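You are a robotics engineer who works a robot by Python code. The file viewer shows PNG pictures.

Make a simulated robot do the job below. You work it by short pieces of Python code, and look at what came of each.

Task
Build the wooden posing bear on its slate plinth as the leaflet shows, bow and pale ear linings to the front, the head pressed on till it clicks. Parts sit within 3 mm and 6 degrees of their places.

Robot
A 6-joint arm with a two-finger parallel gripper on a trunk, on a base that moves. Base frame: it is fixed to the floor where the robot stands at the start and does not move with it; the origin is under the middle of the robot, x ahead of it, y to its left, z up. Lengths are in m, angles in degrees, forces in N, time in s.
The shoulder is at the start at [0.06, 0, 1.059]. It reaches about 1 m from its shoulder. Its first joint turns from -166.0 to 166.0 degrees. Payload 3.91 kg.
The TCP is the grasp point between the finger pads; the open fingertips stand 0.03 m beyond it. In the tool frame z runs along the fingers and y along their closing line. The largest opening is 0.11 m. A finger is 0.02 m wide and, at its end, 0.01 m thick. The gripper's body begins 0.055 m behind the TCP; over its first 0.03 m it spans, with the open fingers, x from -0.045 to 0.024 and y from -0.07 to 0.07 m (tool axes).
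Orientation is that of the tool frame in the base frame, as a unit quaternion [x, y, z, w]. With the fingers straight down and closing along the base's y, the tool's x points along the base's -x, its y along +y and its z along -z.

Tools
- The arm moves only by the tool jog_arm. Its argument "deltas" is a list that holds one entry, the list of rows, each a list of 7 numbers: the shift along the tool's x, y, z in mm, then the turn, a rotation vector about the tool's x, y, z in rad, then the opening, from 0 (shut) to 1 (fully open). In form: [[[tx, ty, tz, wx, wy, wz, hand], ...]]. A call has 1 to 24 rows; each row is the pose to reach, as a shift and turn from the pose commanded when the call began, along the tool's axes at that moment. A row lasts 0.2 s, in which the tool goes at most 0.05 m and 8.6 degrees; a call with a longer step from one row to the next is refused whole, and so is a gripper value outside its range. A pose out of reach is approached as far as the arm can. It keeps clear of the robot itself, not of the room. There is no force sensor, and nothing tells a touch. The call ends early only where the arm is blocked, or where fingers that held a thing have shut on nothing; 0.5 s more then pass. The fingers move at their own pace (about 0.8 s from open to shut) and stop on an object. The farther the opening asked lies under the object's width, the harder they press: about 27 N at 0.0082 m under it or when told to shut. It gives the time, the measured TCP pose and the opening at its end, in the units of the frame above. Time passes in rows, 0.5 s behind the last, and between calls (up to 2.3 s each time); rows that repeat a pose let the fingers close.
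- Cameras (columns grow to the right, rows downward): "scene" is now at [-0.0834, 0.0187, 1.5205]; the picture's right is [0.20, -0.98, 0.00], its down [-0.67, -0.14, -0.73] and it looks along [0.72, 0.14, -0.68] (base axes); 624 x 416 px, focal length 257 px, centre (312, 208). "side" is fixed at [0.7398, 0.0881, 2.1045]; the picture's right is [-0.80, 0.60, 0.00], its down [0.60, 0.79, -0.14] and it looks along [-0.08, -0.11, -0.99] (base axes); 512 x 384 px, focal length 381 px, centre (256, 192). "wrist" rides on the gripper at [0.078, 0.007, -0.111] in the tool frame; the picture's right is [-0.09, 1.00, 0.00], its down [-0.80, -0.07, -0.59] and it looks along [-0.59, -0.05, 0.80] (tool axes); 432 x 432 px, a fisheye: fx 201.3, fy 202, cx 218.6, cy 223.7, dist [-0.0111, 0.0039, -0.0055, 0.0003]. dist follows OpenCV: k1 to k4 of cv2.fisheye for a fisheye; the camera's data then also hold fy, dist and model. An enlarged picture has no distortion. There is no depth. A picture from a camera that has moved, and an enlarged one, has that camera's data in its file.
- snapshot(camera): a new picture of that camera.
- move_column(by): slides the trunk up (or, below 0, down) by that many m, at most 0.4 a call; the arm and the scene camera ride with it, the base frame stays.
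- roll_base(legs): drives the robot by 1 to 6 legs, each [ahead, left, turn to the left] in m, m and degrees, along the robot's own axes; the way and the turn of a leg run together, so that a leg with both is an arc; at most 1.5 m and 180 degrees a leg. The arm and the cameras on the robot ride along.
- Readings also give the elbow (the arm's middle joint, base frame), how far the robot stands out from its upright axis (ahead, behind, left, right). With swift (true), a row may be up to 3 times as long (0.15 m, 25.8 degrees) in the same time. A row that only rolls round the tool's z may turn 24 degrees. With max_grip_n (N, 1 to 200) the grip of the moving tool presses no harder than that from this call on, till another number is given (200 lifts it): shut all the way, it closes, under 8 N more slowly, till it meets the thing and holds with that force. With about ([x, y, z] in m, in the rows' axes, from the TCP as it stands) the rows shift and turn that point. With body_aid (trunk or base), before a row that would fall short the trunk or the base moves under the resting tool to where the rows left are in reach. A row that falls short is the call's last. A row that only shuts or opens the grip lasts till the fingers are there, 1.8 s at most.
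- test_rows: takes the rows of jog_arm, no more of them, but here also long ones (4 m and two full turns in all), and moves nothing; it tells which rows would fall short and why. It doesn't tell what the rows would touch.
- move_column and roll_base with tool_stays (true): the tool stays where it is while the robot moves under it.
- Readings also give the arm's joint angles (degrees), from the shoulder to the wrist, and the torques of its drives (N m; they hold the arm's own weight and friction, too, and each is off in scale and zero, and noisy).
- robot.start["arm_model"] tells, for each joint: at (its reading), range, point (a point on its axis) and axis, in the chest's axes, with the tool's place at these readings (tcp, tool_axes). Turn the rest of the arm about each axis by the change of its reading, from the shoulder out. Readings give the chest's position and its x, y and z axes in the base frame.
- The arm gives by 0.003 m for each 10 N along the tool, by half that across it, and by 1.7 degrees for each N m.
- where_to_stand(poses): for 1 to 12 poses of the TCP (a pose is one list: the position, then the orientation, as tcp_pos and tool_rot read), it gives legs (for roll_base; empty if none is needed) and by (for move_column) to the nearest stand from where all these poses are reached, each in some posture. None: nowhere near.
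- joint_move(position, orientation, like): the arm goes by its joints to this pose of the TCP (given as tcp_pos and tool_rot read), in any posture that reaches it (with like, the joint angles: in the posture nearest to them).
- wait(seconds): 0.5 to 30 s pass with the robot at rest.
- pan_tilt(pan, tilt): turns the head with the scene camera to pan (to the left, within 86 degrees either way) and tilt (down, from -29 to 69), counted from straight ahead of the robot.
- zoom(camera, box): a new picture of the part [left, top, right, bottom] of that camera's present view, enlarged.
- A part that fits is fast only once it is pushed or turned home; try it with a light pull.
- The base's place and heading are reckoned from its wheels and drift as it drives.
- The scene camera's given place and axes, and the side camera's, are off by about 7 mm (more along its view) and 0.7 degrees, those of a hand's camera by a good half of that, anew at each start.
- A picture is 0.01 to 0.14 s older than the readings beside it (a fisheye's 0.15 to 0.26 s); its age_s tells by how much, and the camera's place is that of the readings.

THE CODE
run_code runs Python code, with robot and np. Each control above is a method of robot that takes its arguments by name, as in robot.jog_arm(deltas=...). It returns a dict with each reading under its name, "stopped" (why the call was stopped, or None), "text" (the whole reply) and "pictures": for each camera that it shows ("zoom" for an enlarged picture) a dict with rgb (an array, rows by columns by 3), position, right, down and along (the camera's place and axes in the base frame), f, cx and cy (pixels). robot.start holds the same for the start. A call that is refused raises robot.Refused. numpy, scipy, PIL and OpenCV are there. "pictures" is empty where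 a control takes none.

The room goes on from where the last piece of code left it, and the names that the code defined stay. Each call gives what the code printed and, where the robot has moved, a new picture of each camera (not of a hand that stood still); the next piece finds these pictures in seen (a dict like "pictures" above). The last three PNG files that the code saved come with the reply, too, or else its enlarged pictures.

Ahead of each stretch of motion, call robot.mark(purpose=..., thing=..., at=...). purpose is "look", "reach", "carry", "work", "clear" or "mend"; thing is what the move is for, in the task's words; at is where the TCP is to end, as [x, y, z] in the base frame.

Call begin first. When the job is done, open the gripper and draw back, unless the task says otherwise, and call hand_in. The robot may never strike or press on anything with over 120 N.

Request:
begin()

```text
The code runs in /workdir/runs/start0.
clock: 0.0
tcp_pos: [0.137, 0.3215, 1.1404]
tool_rot: [-0.001, 1.0, 0.0, 0.0]
width: 0.1098
joint angles: [-87.9, 5.2, 0.0, 100.7, 0.0, 74.1, 87.9]
joint torques: [-0.15, -5.76, 0.35, -11.46, -0.71, -0.02, -0.01]
elbow: [0.0609, -0.0086, 1.4935]
trunk travel left (down, up): [-0.474, 0.066]
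robot x, y, heading: [-0.0007, 0.0, 0.0]
stands out: [0.28, 0.28, 0.39, 0.28]
chest position: [-0.0002, 0.0005, 1.0593]
chest axes: [[1.0, 0.0, 0.0004], [0.0, 1.0, -0.0007], [-0.0004, 0.0007, 1.0]]
head pan, tilt: [11.5, 42.9]
at 0 s; pictures: scene, wrist, side
```

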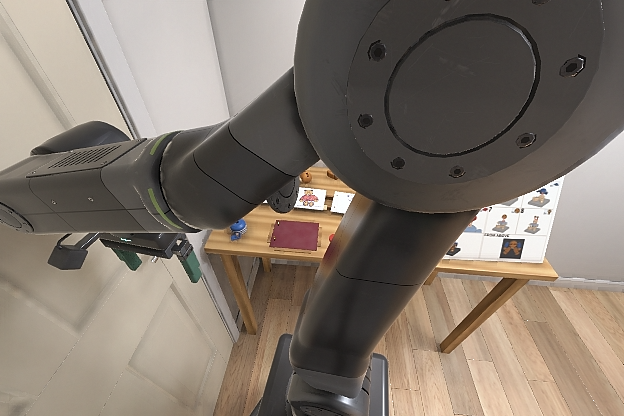

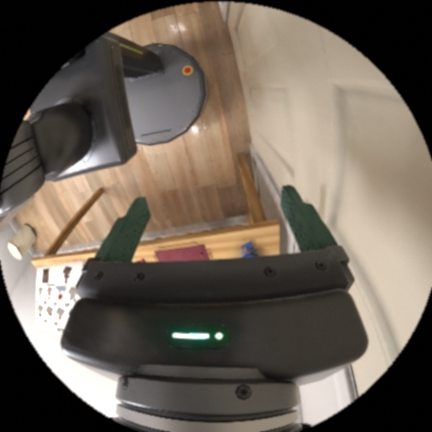

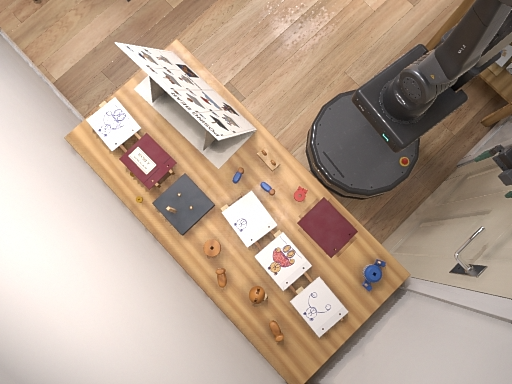

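```python
print(robot.start.keys())
print(robot.start['arm_model'])
for k,v in robot.start['pictures'].items():
    print(k,{a:b for a,b in v.items() if a!='rgb'})
from PIL import Image
def save(p,name):
    Image.fromarray(p['rgb']).save(name)
r=robot.zoom(camera='side',box=[130,130,330,350]); save(r['pictures']['zoom'],'a.png'); print({a:b for a,b in r['pictures']['zoom'].items() if a!='rgb'}, r['pictures']['zoom']['rgb'].shape)
r=robot.zoom(camera='scene',box=[430,165,580,275]); save(r['pictures']['zoom'],'b.png')
r=robot.zoom(camera='side',box=[100,30,270,170]); save(r['pictures']['zoom'],'c.png')
```

```text
dict_keys(['stopped', 'text', 'clock', 'tcp_pos', 'tool_rot', 'width', 'joint angles', 'joint torques', 'elbow', 'trunk travel left (down, up)', 'robot x, y, heading', 'stands out', 'chest position', 'chest axes', 'head pan, tilt', 'pictures', 'arm_model'])
{'at': [-87.89, 5.24, 0.0, 100.66, -0.01, 74.1, 87.89], 'range': [[-164.0, 164.0], [-84.0, 118.0], [0.0, 0.0], [2.0, 152.0], [-164.0, 164.0], [-115.0, 115.0], [-172.0, 172.0]], 'point': [[0.0603, -0.0006, -0.1799], [0.0604, -0.0007, 0.0001], [0.0609, 0.0109, 0.1286], [0.0602, -0.0116, 0.4329], [0.0637, 0.0855, 0.3533], [0.1374, 0.3184, 0.2863], [0.1374, 0.3185, 0.2163]], 'axis': [[-0.0004, 0.0007, -1.0], [-0.9993, 0.0368, 0.0004], [0.0, 0.0, 0.0], [-0.9993, 0.0368, 0.0004], [0.0353, 0.9613, -0.2733], [-0.9993, 0.0367, 0.0003], [-0.0003, 0.0006, -1.0]], 'slides': [False, False, False, False, False, False, False], 'tcp': [0.1374, 0.3186, 0.0813], 'tool_axes': [[-1.0, 0.0, 0.0003], [0.0, 1.0, 0.0006], [-0.0003, 0.0006, -1.0]]}
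scene {'position': array([-0.0834,  0.0187,  1.5205]), 'right': array([ 1.986e-01, -9.801e-01,  8.000e-04]), 'down': array([-0.6669, -0.1357, -0.7327]), 'along': array([ 0.7182,  0.145 , -0.6806]), 'f': 257.1, 'cx': 312.0, 'cy': 208.0, 'age_s': 0.017}
wrist {'position': array([0.0586, 0.3276, 1.2515]), 'right': array([ 0.0878,  0.9961, -0.0016]), 'down': array([ 0.8017, -0.0697,  0.5937]), 'along': array([ 0.5913, -0.0534, -0.8047]), 'f': 201.3, 'cx': 218.6, 'cy': 223.7, 'fy': 202.0, 'dist': array([-0.0111,  0.0039, -0.0055,  0.0003]), 'model': 'fisheye', 'age_s': 0.196}
side {'position': array([0.7398, 0.0881, 2.1045]), 'right': array([-0.7969,  0.6041,  0.    ]), 'down': array([ 0.5985,  0.7895, -0.1364]), 'along': array([-0.0824, -0.1087, -0.9907]), 'f': 380.7, 'cx': 256.0, 'cy': 192.0, 'age_s': 0.072}
{'position': array([0.7398, 0.0881, 2.1045]), 'right': array([-0.7969,  0.6041,  0.    ]), 'down': array([ 0.5985,  0.7895, -0.1364]), 'along': array([-0.0824, -0.1087, -0.9907]), 'f': 664.5, 'cx': 301.4, 'cy': 108.2, 'age_s': 0.072} (384, 512, 3)
at 0 s; pictures: a.png, b.png, c.png
```

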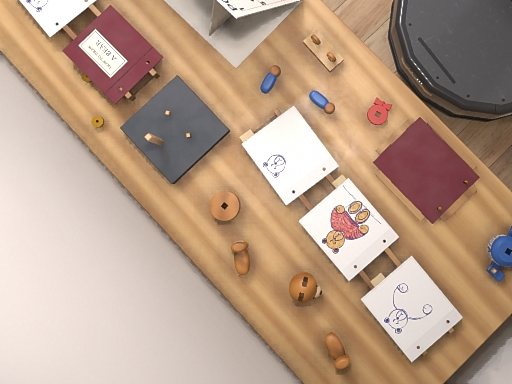

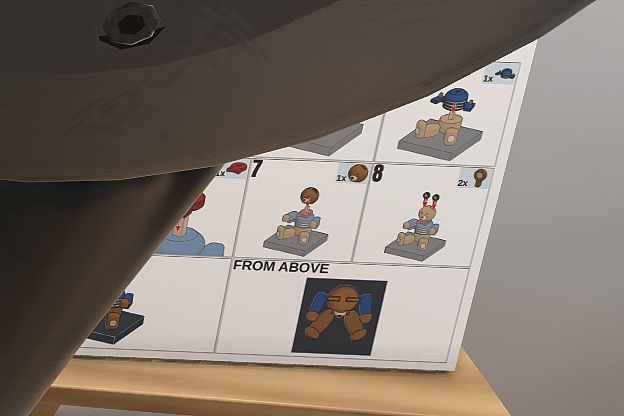

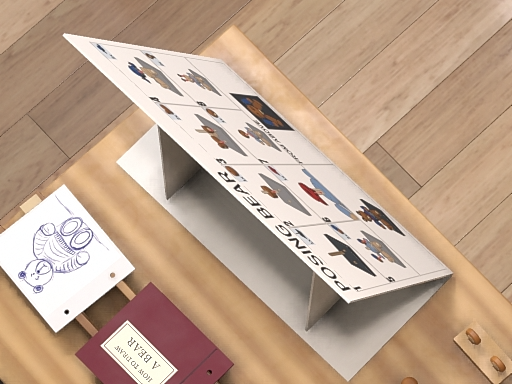

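```python
def zoom(cam,box,name=None,up=2):
    r=robot.zoom(camera=cam,box=list(box)); p=r['pictures']['zoom']
    if name:
        im=Image.fromarray(p['rgb']); im=im.resize((im.width*up,im.height*up),Image.LANCZOS); im.save(name)
    return p
p=zoom('wrist',[25,255,105,335],'a.png')
p=zoom('side',[145,170,230,234],'b.png')
p=zoom('side',[225,142,310,206],'c.png')
```

```text
at 0 s; pictures: a.png, b.png, c.png
```

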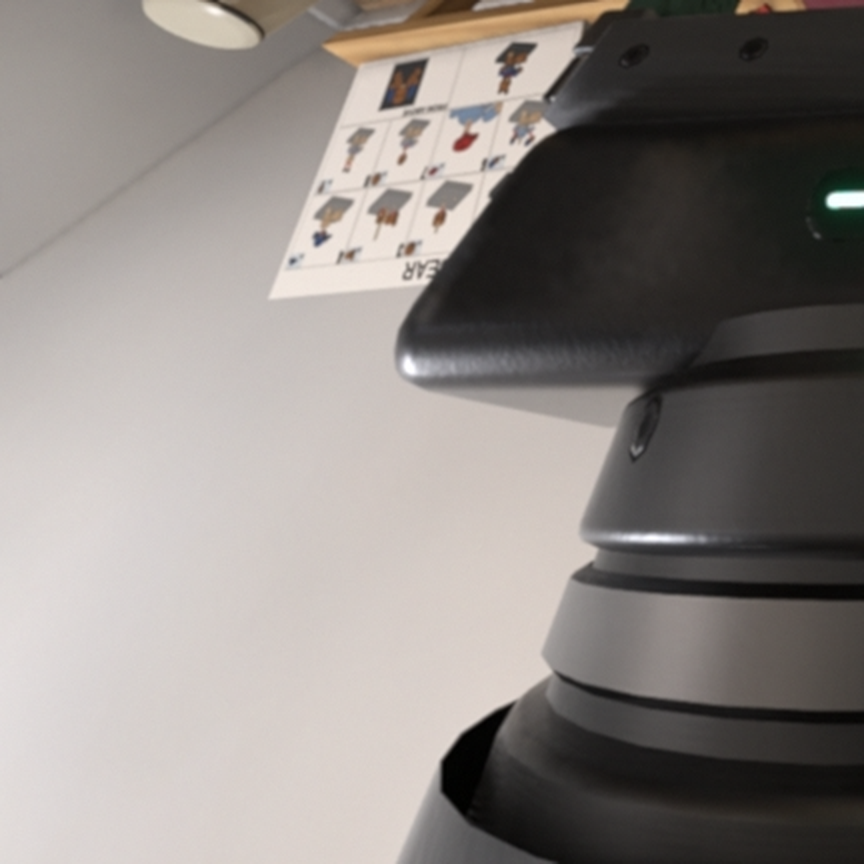

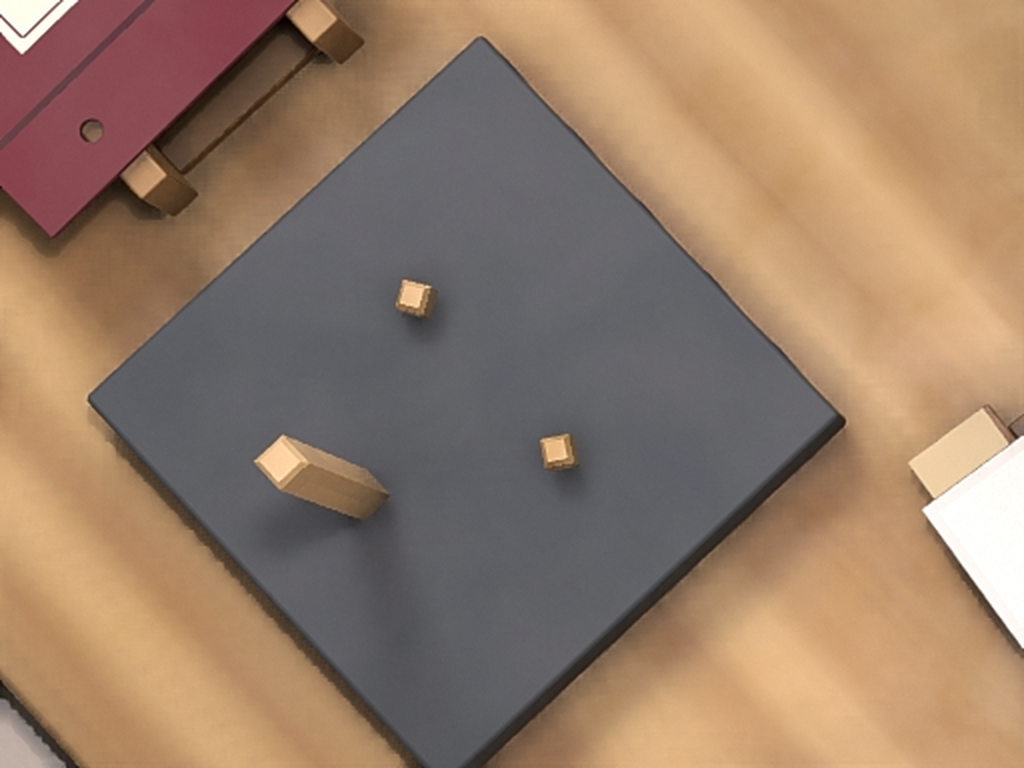

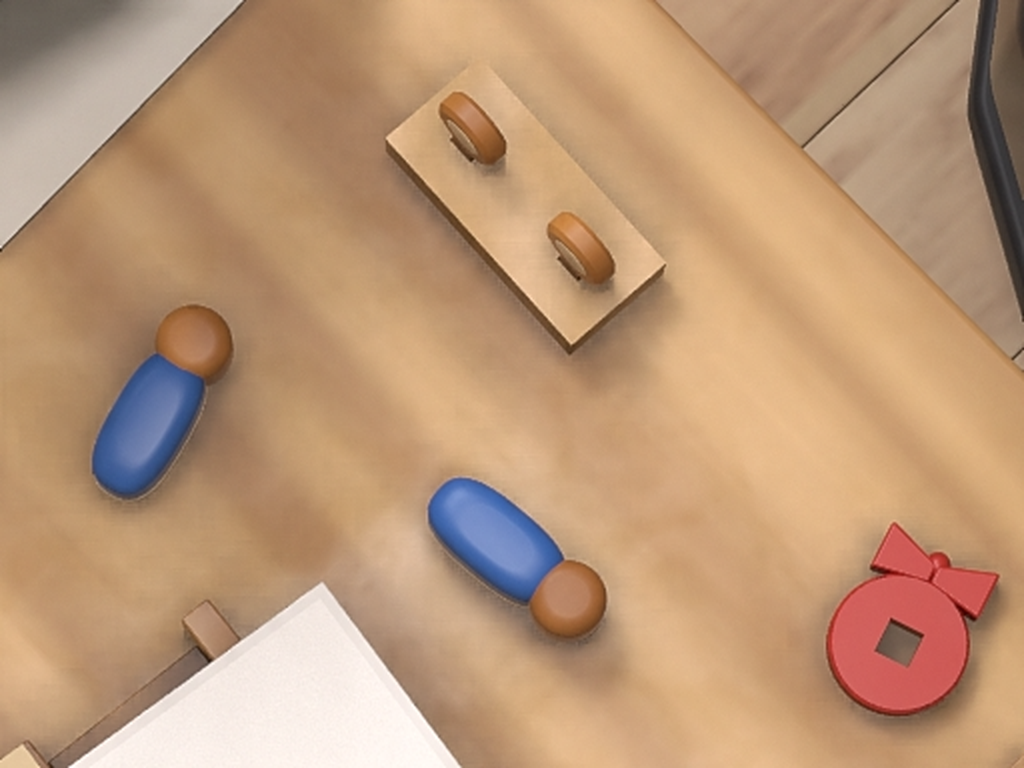

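```python
p=zoom('side',[180,232,265,296],'a.png')
p=zoom('side',[225,281,310,345],'b.png')
p=zoom('side',[330,245,415,309],'c.png')
```

```text
at 0 s; pictures: a.png, b.png, c.png
```

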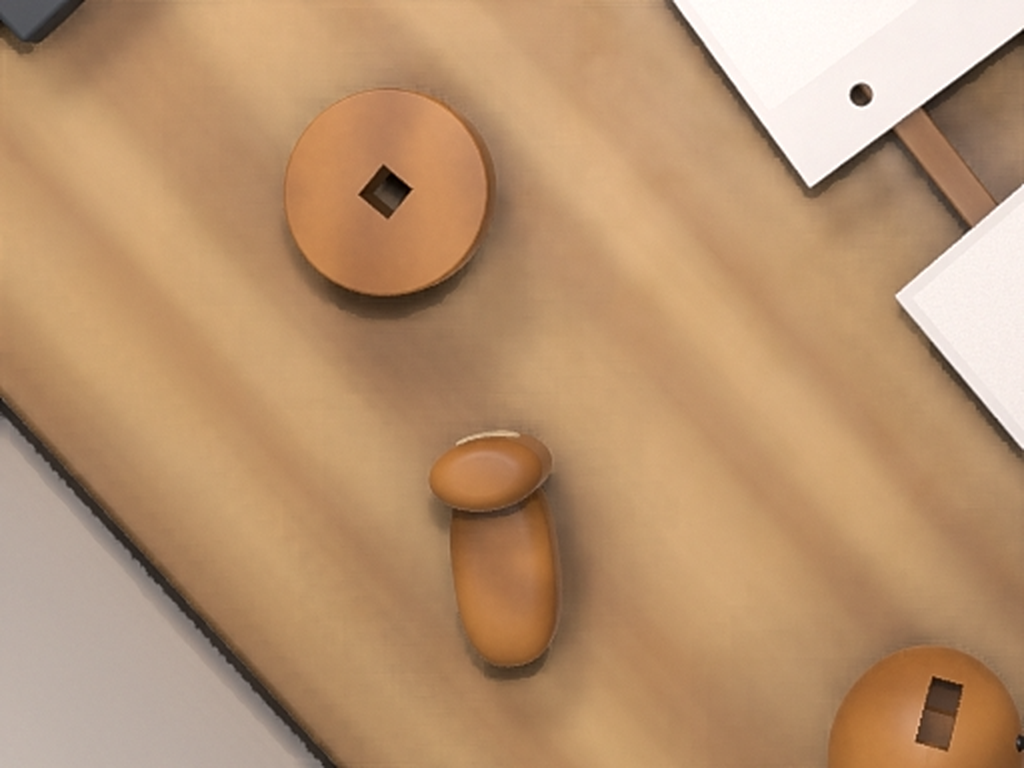

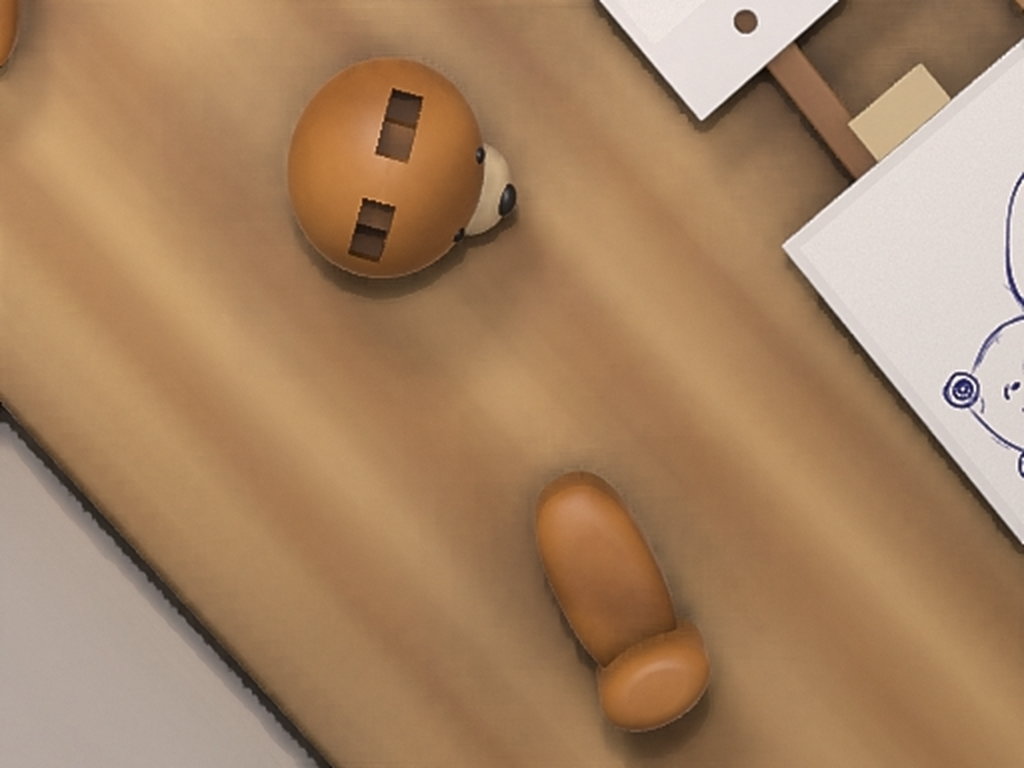

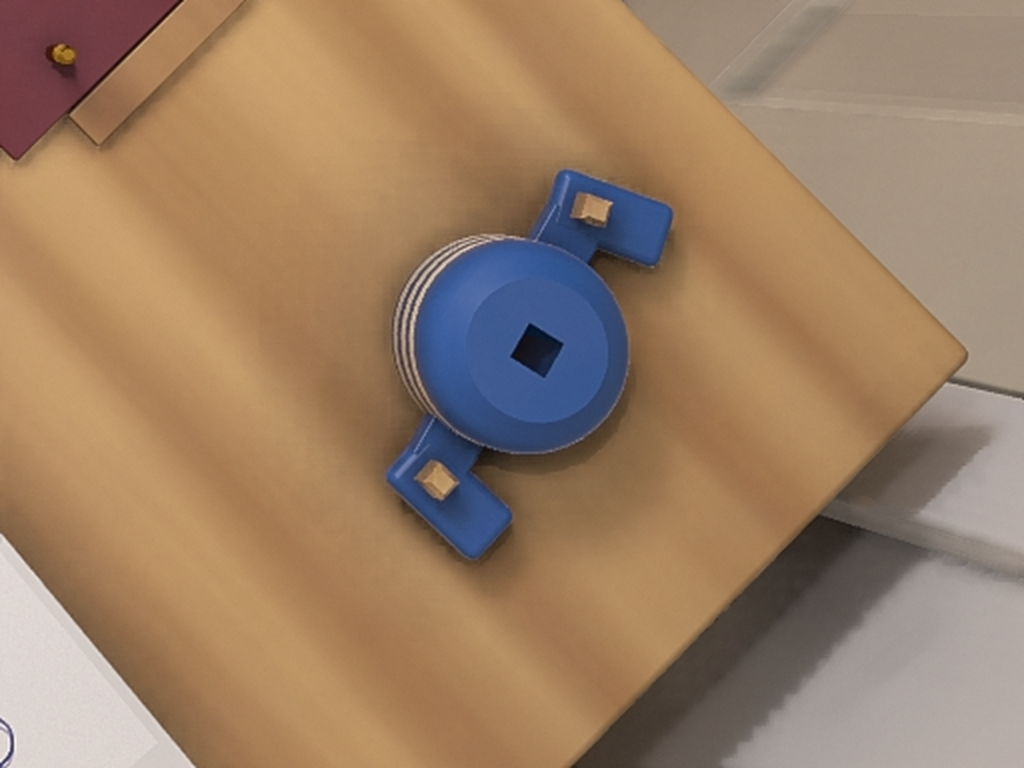

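```python
import cv2
def ray(p,u,v):
    if p.get('model')=='fisheye':
        K=np.array([[p['f'],0,p['cx']],[0,p['fy'],p['cy']],[0,0,1.]])
        x,y=cv2.fisheye.undistortPoints(np.array([[[u,v]]],float),K,np.array(p['dist'],float))[0,0]
    else:
        x=(u-p['cx'])/p['f']; y=(v-p['cy'])/p.get('fy',p['f'])
    d=x*np.array(p['right'])+y*np.array(p['down'])+np.array(p['along'])
    return np.array(p['position']),d/np.linalg.norm(d)
def onz(p,u,v,z):
    o,d=ray(p,u,v); return o+d*(z-o[2])/d[2]
def proj(p,X):
    X=np.atleast_2d(X)-np.array(p['position'])
    c=np.stack([X@p['right'],X@p['down'],X@p['along']],-1)
    if p.get('model')=='fisheye':
        r=np.hypot(c[...,0],c[...,1]); th=np.arctan2(r,c[...,2]); k=p['dist']
        td=th*(1+k[0]*th**2+k[1]*th**4+k[2]*th**6+k[3]*th**8)
        return np.stack([p['cx']+p['f']*td*c[...,0]/r,p['cy']+p['fy']*td*c[...,1]/r],-1)
    return np.stack([p['cx']+p['f']*c[...,0]/c[...,2],p['cy']+p.get('fy',p['f'])*c[...,1]/c[...,2]],-1)
side0=robot.start['pictures']['side']
# mosaic 6x of side camera
def mosaic(cam,box,base,s=6):
    H,W=base['rgb'].shape[:2]
    l,t,r,b=box
    out=np.zeros(((b-t)*s,(r-l)*s,3),np.uint8)
    w,h=W//s,H//s
    for y in range(t,b,h-2):
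        for x in range(l,r,w-2):
            x0=min(x,W-w); y0=min(y,H-h)
            p=zoom(cam,[x0,y0,x0+w,y0+h])
            k=p['f']/base['f']
            # out pixel -> base -> zoom
            M=np.array([[k/s,0,(l-base['cx'])*k+p['cx']],[0,k/s,(t-base['cy'])*k+p['cy']]])
            im=cv2.warpAffine(p['rgb'],M,out.shape[1::-1],flags=cv2.INTER_CUBIC|cv2.WARP_INVERSE_MAP)
            m=cv2.warpAffine(np.ones((H,W),np.uint8)*255,M,out.shape[1::-1],flags=cv2.INTER_LINEAR|cv2.WARP_INVERSE_MAP)
            m=cv2.erode(m,np.ones((5,5)))==255
            out[m]=im[m]
    q=dict(base); q['rgb']=out; q['f']=base['f']*s; q['cx']=(base['cx']-l)*s; q['cy']=(base['cy']-t)*s
    return q
SM=mosaic('side',[60,30,420,384],side0)
print(SM['rgb'].shape)
# leaflet corners in side picture: from c.png
k=512/ (140*512/384)
def c2b(u,v): return (185+(u-256)/k,100+(v-192)/k)
src=np.float32([c2b(350,303),c2b(64,34),c2b(222,58),c2b(453,273)])
src=(src-[60,30])*6
Hh=cv2.getPerspectiveTransform(np.float32(src),np.float32([[0,0],[1400,0],[1400,1200],[0,1200]]))
Image.fromarray(cv2.warpPerspective(SM['rgb'],Hh,(1400,1200),flags=cv2.INTER_CUBIC)).save('a.png')
p=zoom('scene',[460,170,564,239],'b.png')
p=zoom('scene',[200,160,350,260],'c.png')
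```

```text
(2124, 2160, 3)
at 0 s; pictures: a.png, b.png, c.png
```

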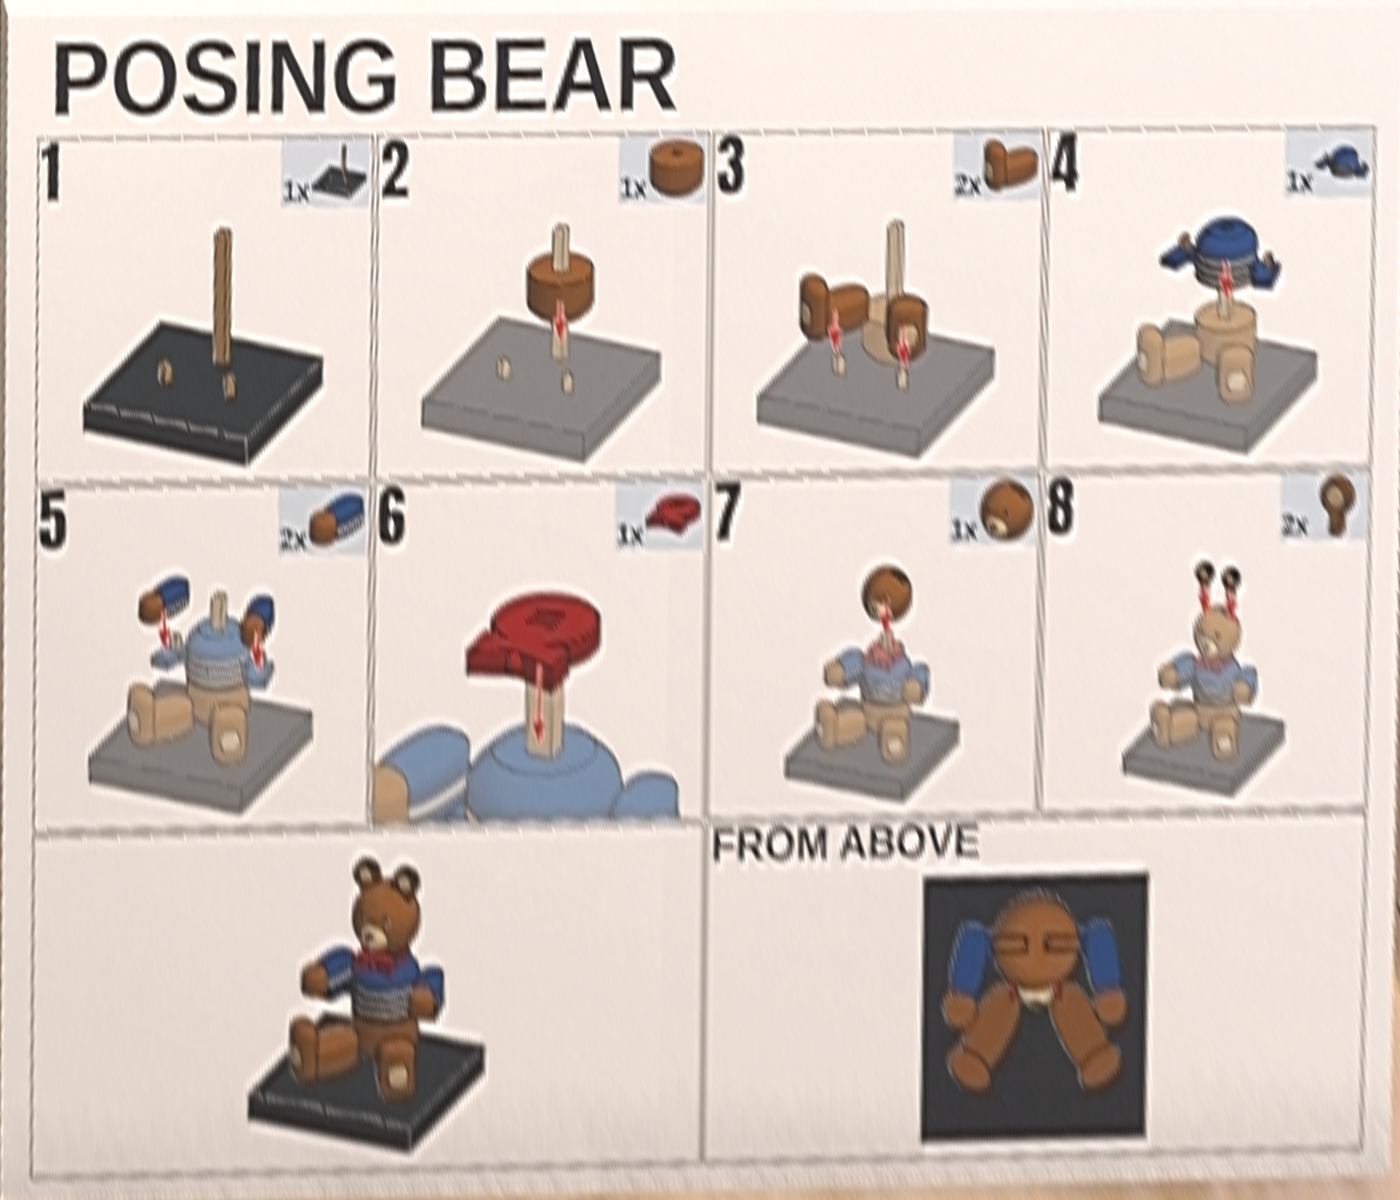

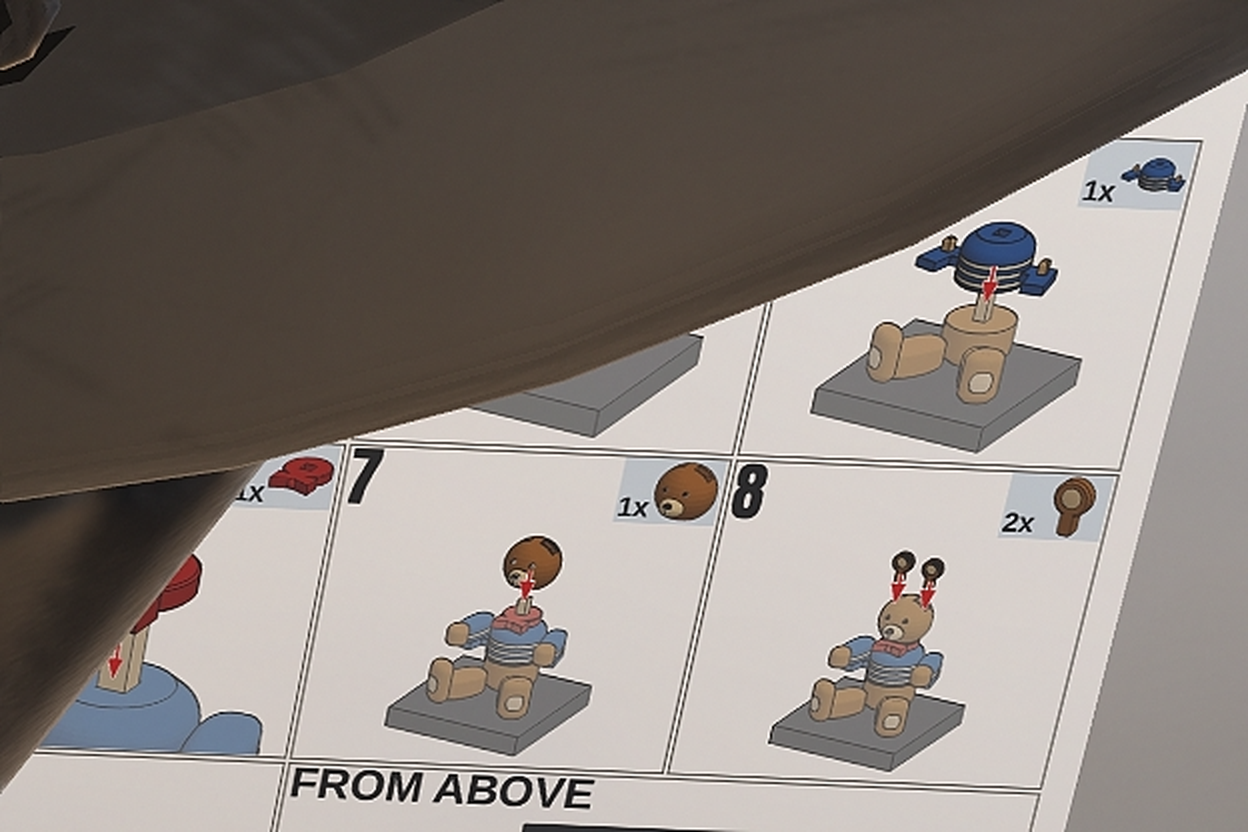

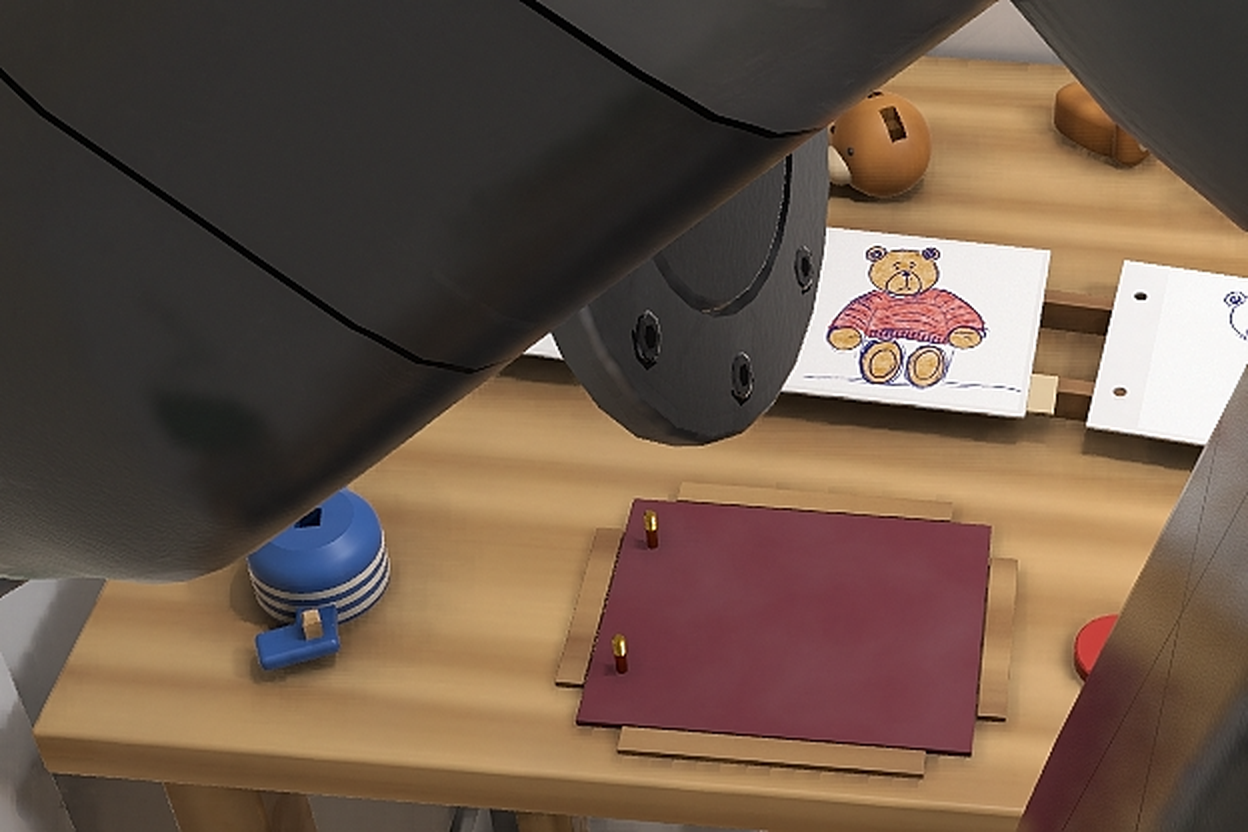

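```python
def tri(*obs):
    A=np.zeros((3,3));b=np.zeros(3);R=[]
    for p,u,v in obs:
        o,d=ray(p,u,v);P=np.eye(3)-np.outer(d,d);A+=P;b+=P@o;R.append((o,P))
    X=np.linalg.solve(A,b)
    return X,[round(float(np.linalg.norm(P@(X-o))),4) for o,P in R]
np.set_printoptions(precision=4,suppress=True)
pc=p
pt=zoom('side',[330,245,415,309])
print('table corner',tri((pc,34/2,733/2),(pt,969/2,355/2)))
print('book corner',tri((pc,635/2,499/2),(pt,16/2,160/2)))
print('peg',tri((pc,311/2,612/2),(pt,594/2,209/2)))
ph=zoom('side',[225,281,310,345])
print('head',tri((pc,880/2,143/2),(ph,386/2,168/2)))
print('page',tri((pc,1051/2,250/2),(zoom('side',[180,232,265,296]),895/2,296/2)))
from PIL import ImageDraw
def ortho(p,z,x0,x1,y0,y1,res,name=None,grid=0.05):
    # picture: up = +x, left = +y
    H=int(round((x1-x0)/res));W=int(round((y1-y0)/res))
    ys=y1-(np.arange(W))*res; xs=x1-(np.arange(H))*res
    X,Y=np.meshgrid(xs,ys,indexing='ij')
    uv=proj(p,np.stack([X,Y,np.full_like(X,z)],-1).reshape(-1,3)).reshape(H,W,2).astype(np.float32)
    im=cv2.remap(p['rgb'],uv[...,0]-0.5,uv[...,1]-0.5,cv2.INTER_CUBIC)
    if name:
        I=Image.fromarray(im);D=ImageDraw.Draw(I,'RGBA')
        if grid:
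            for x in np.arange(np.ceil(x0/grid),np.floor(x1/grid)+1)*grid:
                D.line([0,(x1-x)/res,W,(x1-x)/res],fill=(0,255,255,70));D.text((2,(x1-x)/res),'%.3f'%x,fill=(255,0,0))
            for y in np.arange(np.ceil(y0/grid),np.floor(y1/grid)+1)*grid:
                D.line([(y1-y)/res,0,(y1-y)/res,H],fill=(0,255,255,70));D.text(((y1-y)/res,2),'%.3f'%y,fill=(255,0,0))
        I.save(name)
    return im
```

```text
table corner (array([0.3877, 0.4843, 0.816 ]), [0.0077, 0.0077])
book corner (array([0.5663, 0.2825, 0.8168]), [0.0064, 0.0064])
peg (array([0.4517, 0.3848, 0.8426]), [0.0075, 0.0075])
head (array([0.8344, 0.2261, 0.8349]), [0.0065, 0.0065])
page (array([0.7675, 0.1225, 0.8306]), [0.0057, 0.0057])
at 0 s; pictures: 043_zoom.png, 044_zoom.png, 045_zoom.png
```

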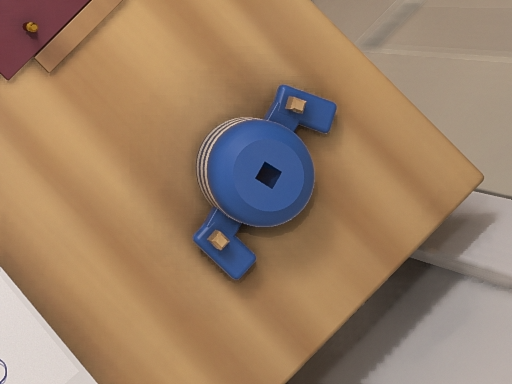

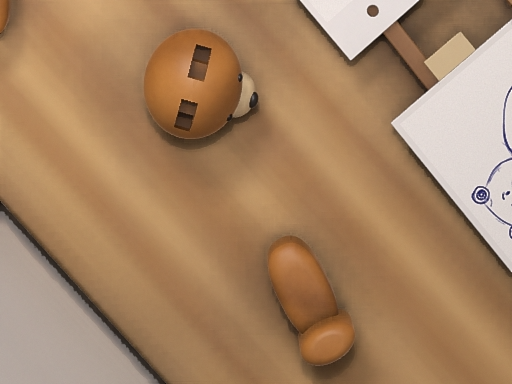

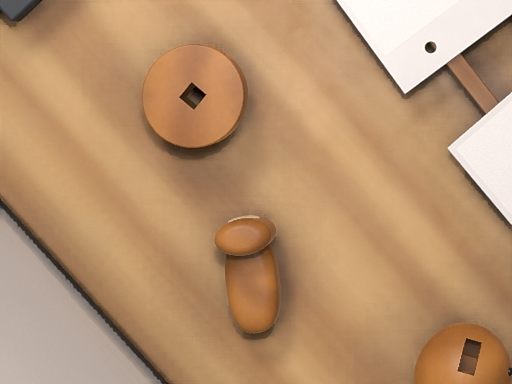

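```python
ortho(SM,0.81,0.2,1.1,-0.8,0.6,0.001,'a.png',0.1);
Image.fromarray(side0['rgb']).resize((1536,1152),Image.LANCZOS).save('b.png')
Image.fromarray(robot.start['pictures']['wrist']['rgb']).resize((1296,1296),Image.LANCZOS).save('c.png')
```

```text
at 0 s; pictures: a.png, b.png, c.png
```

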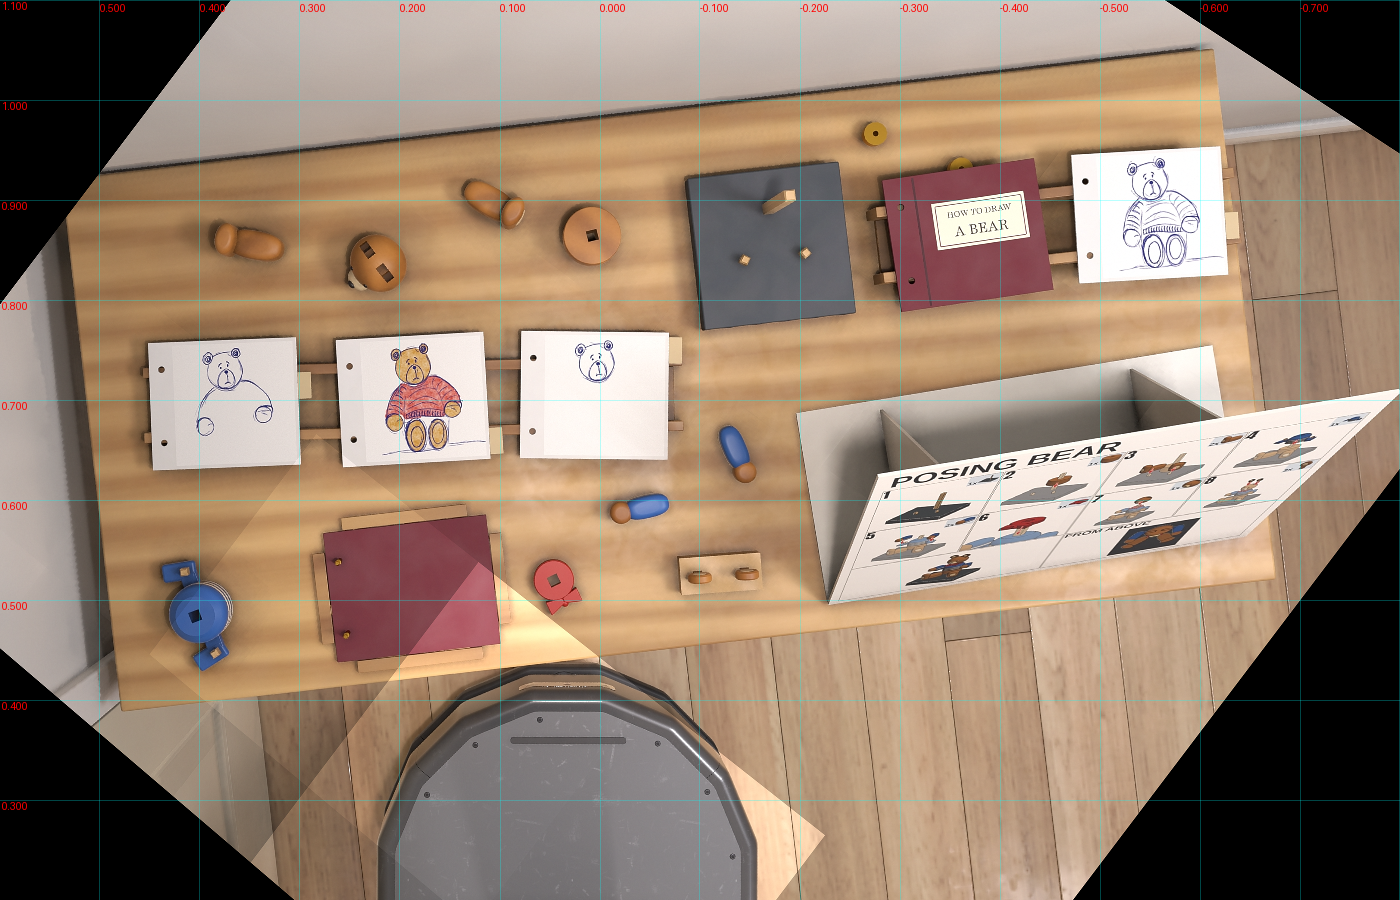

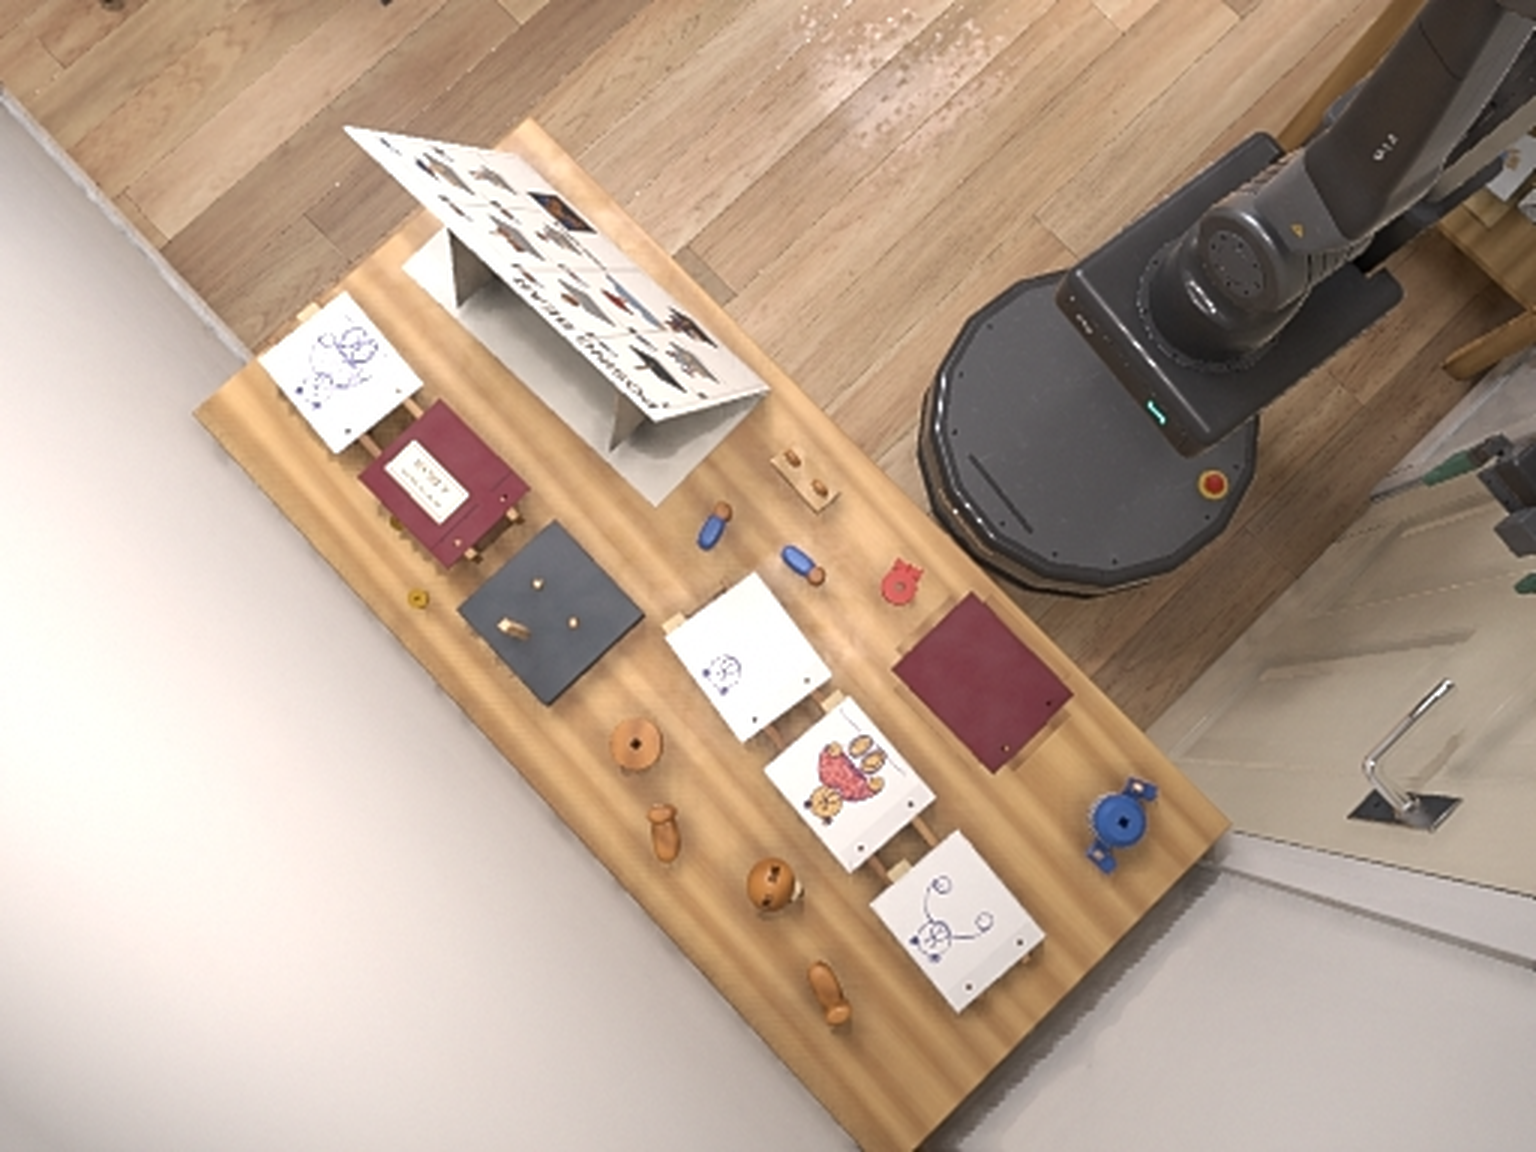

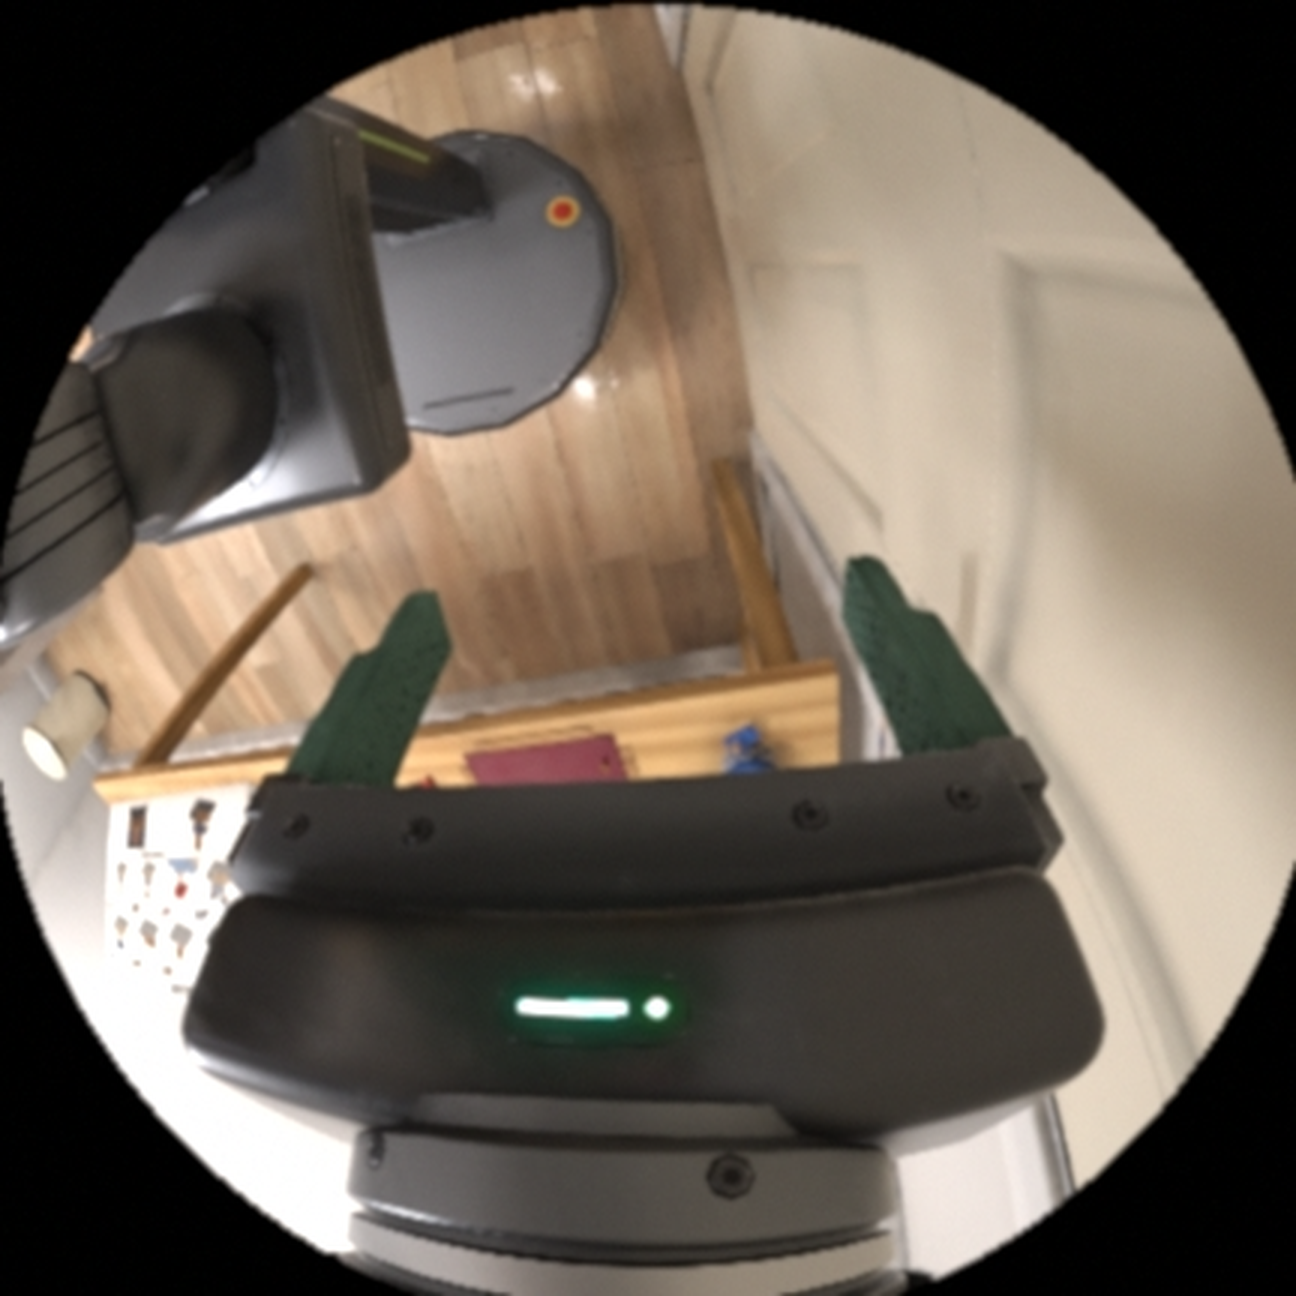

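```python
for uv in [(1057,290),(1190,457),(1270,132),(1403,295)]:
    print('chest',onz(side0,uv[0]/3,uv[1]/3,0.875))
for uv in [(1450,682),(1368,765),(1405,808)]:
    print('handle',onz(side0,uv[0]/3,uv[1]/3,1.0),onz(side0,uv[0]/3,uv[1]/3,1.05))
sc0=robot.start['pictures']['scene']
print('leaflet TL', [onz(side0,*c2b(350,303),z) for z in (1.05,1.1,1.15)])
print('leaflet TR', [onz(side0,*c2b(64,34),z) for z in (1.05,1.1,1.15)])
print('leaflet BL', onz(side0,*c2b(453,273),0.81),'BR',onz(side0,*c2b(222,58),0.81))
p=zoom('scene',[485,232,540,268],'a.png')
p=zoom('scene',[30,190,220,310],'b.png')
p=zoom('side',[40,90,125,154],'c.png')
import inspect
print([m for m in dir(robot) if not m.startswith('_')])
```

```text
chest [ 0.1821 -0.1093  0.875 ]
chest [0.1868 0.1287 0.875 ]
chest [-0.1326 -0.1087  0.875 ]
chest [-0.1244  0.1304  0.875 ]
handle [0.1864 0.4462 1.    ] [0.2115 0.43   1.05  ]
handle [0.3016 0.458  1.    ] [0.3214 0.4412 1.05  ]
handle [0.3002 0.5096 1.    ] [0.3201 0.4905 1.05  ]
leaflet TL [array([ 0.6459, -0.2089,  1.05  ]), array([ 0.6504, -0.1948,  1.1   ]), array([ 0.6548, -0.1808,  1.15  ])]
leaflet TR [array([ 0.7145, -0.6351,  1.05  ]), array([ 0.7157, -0.6008,  1.1   ]), array([ 0.7169, -0.5665,  1.15  ])]
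leaflet BL [ 0.4961 -0.2287  0.81  ] BR [ 0.5618 -0.6459  0.81  ]
['Refused', 'start']
at 0 s; pictures: a.png, b.png, c.png
```

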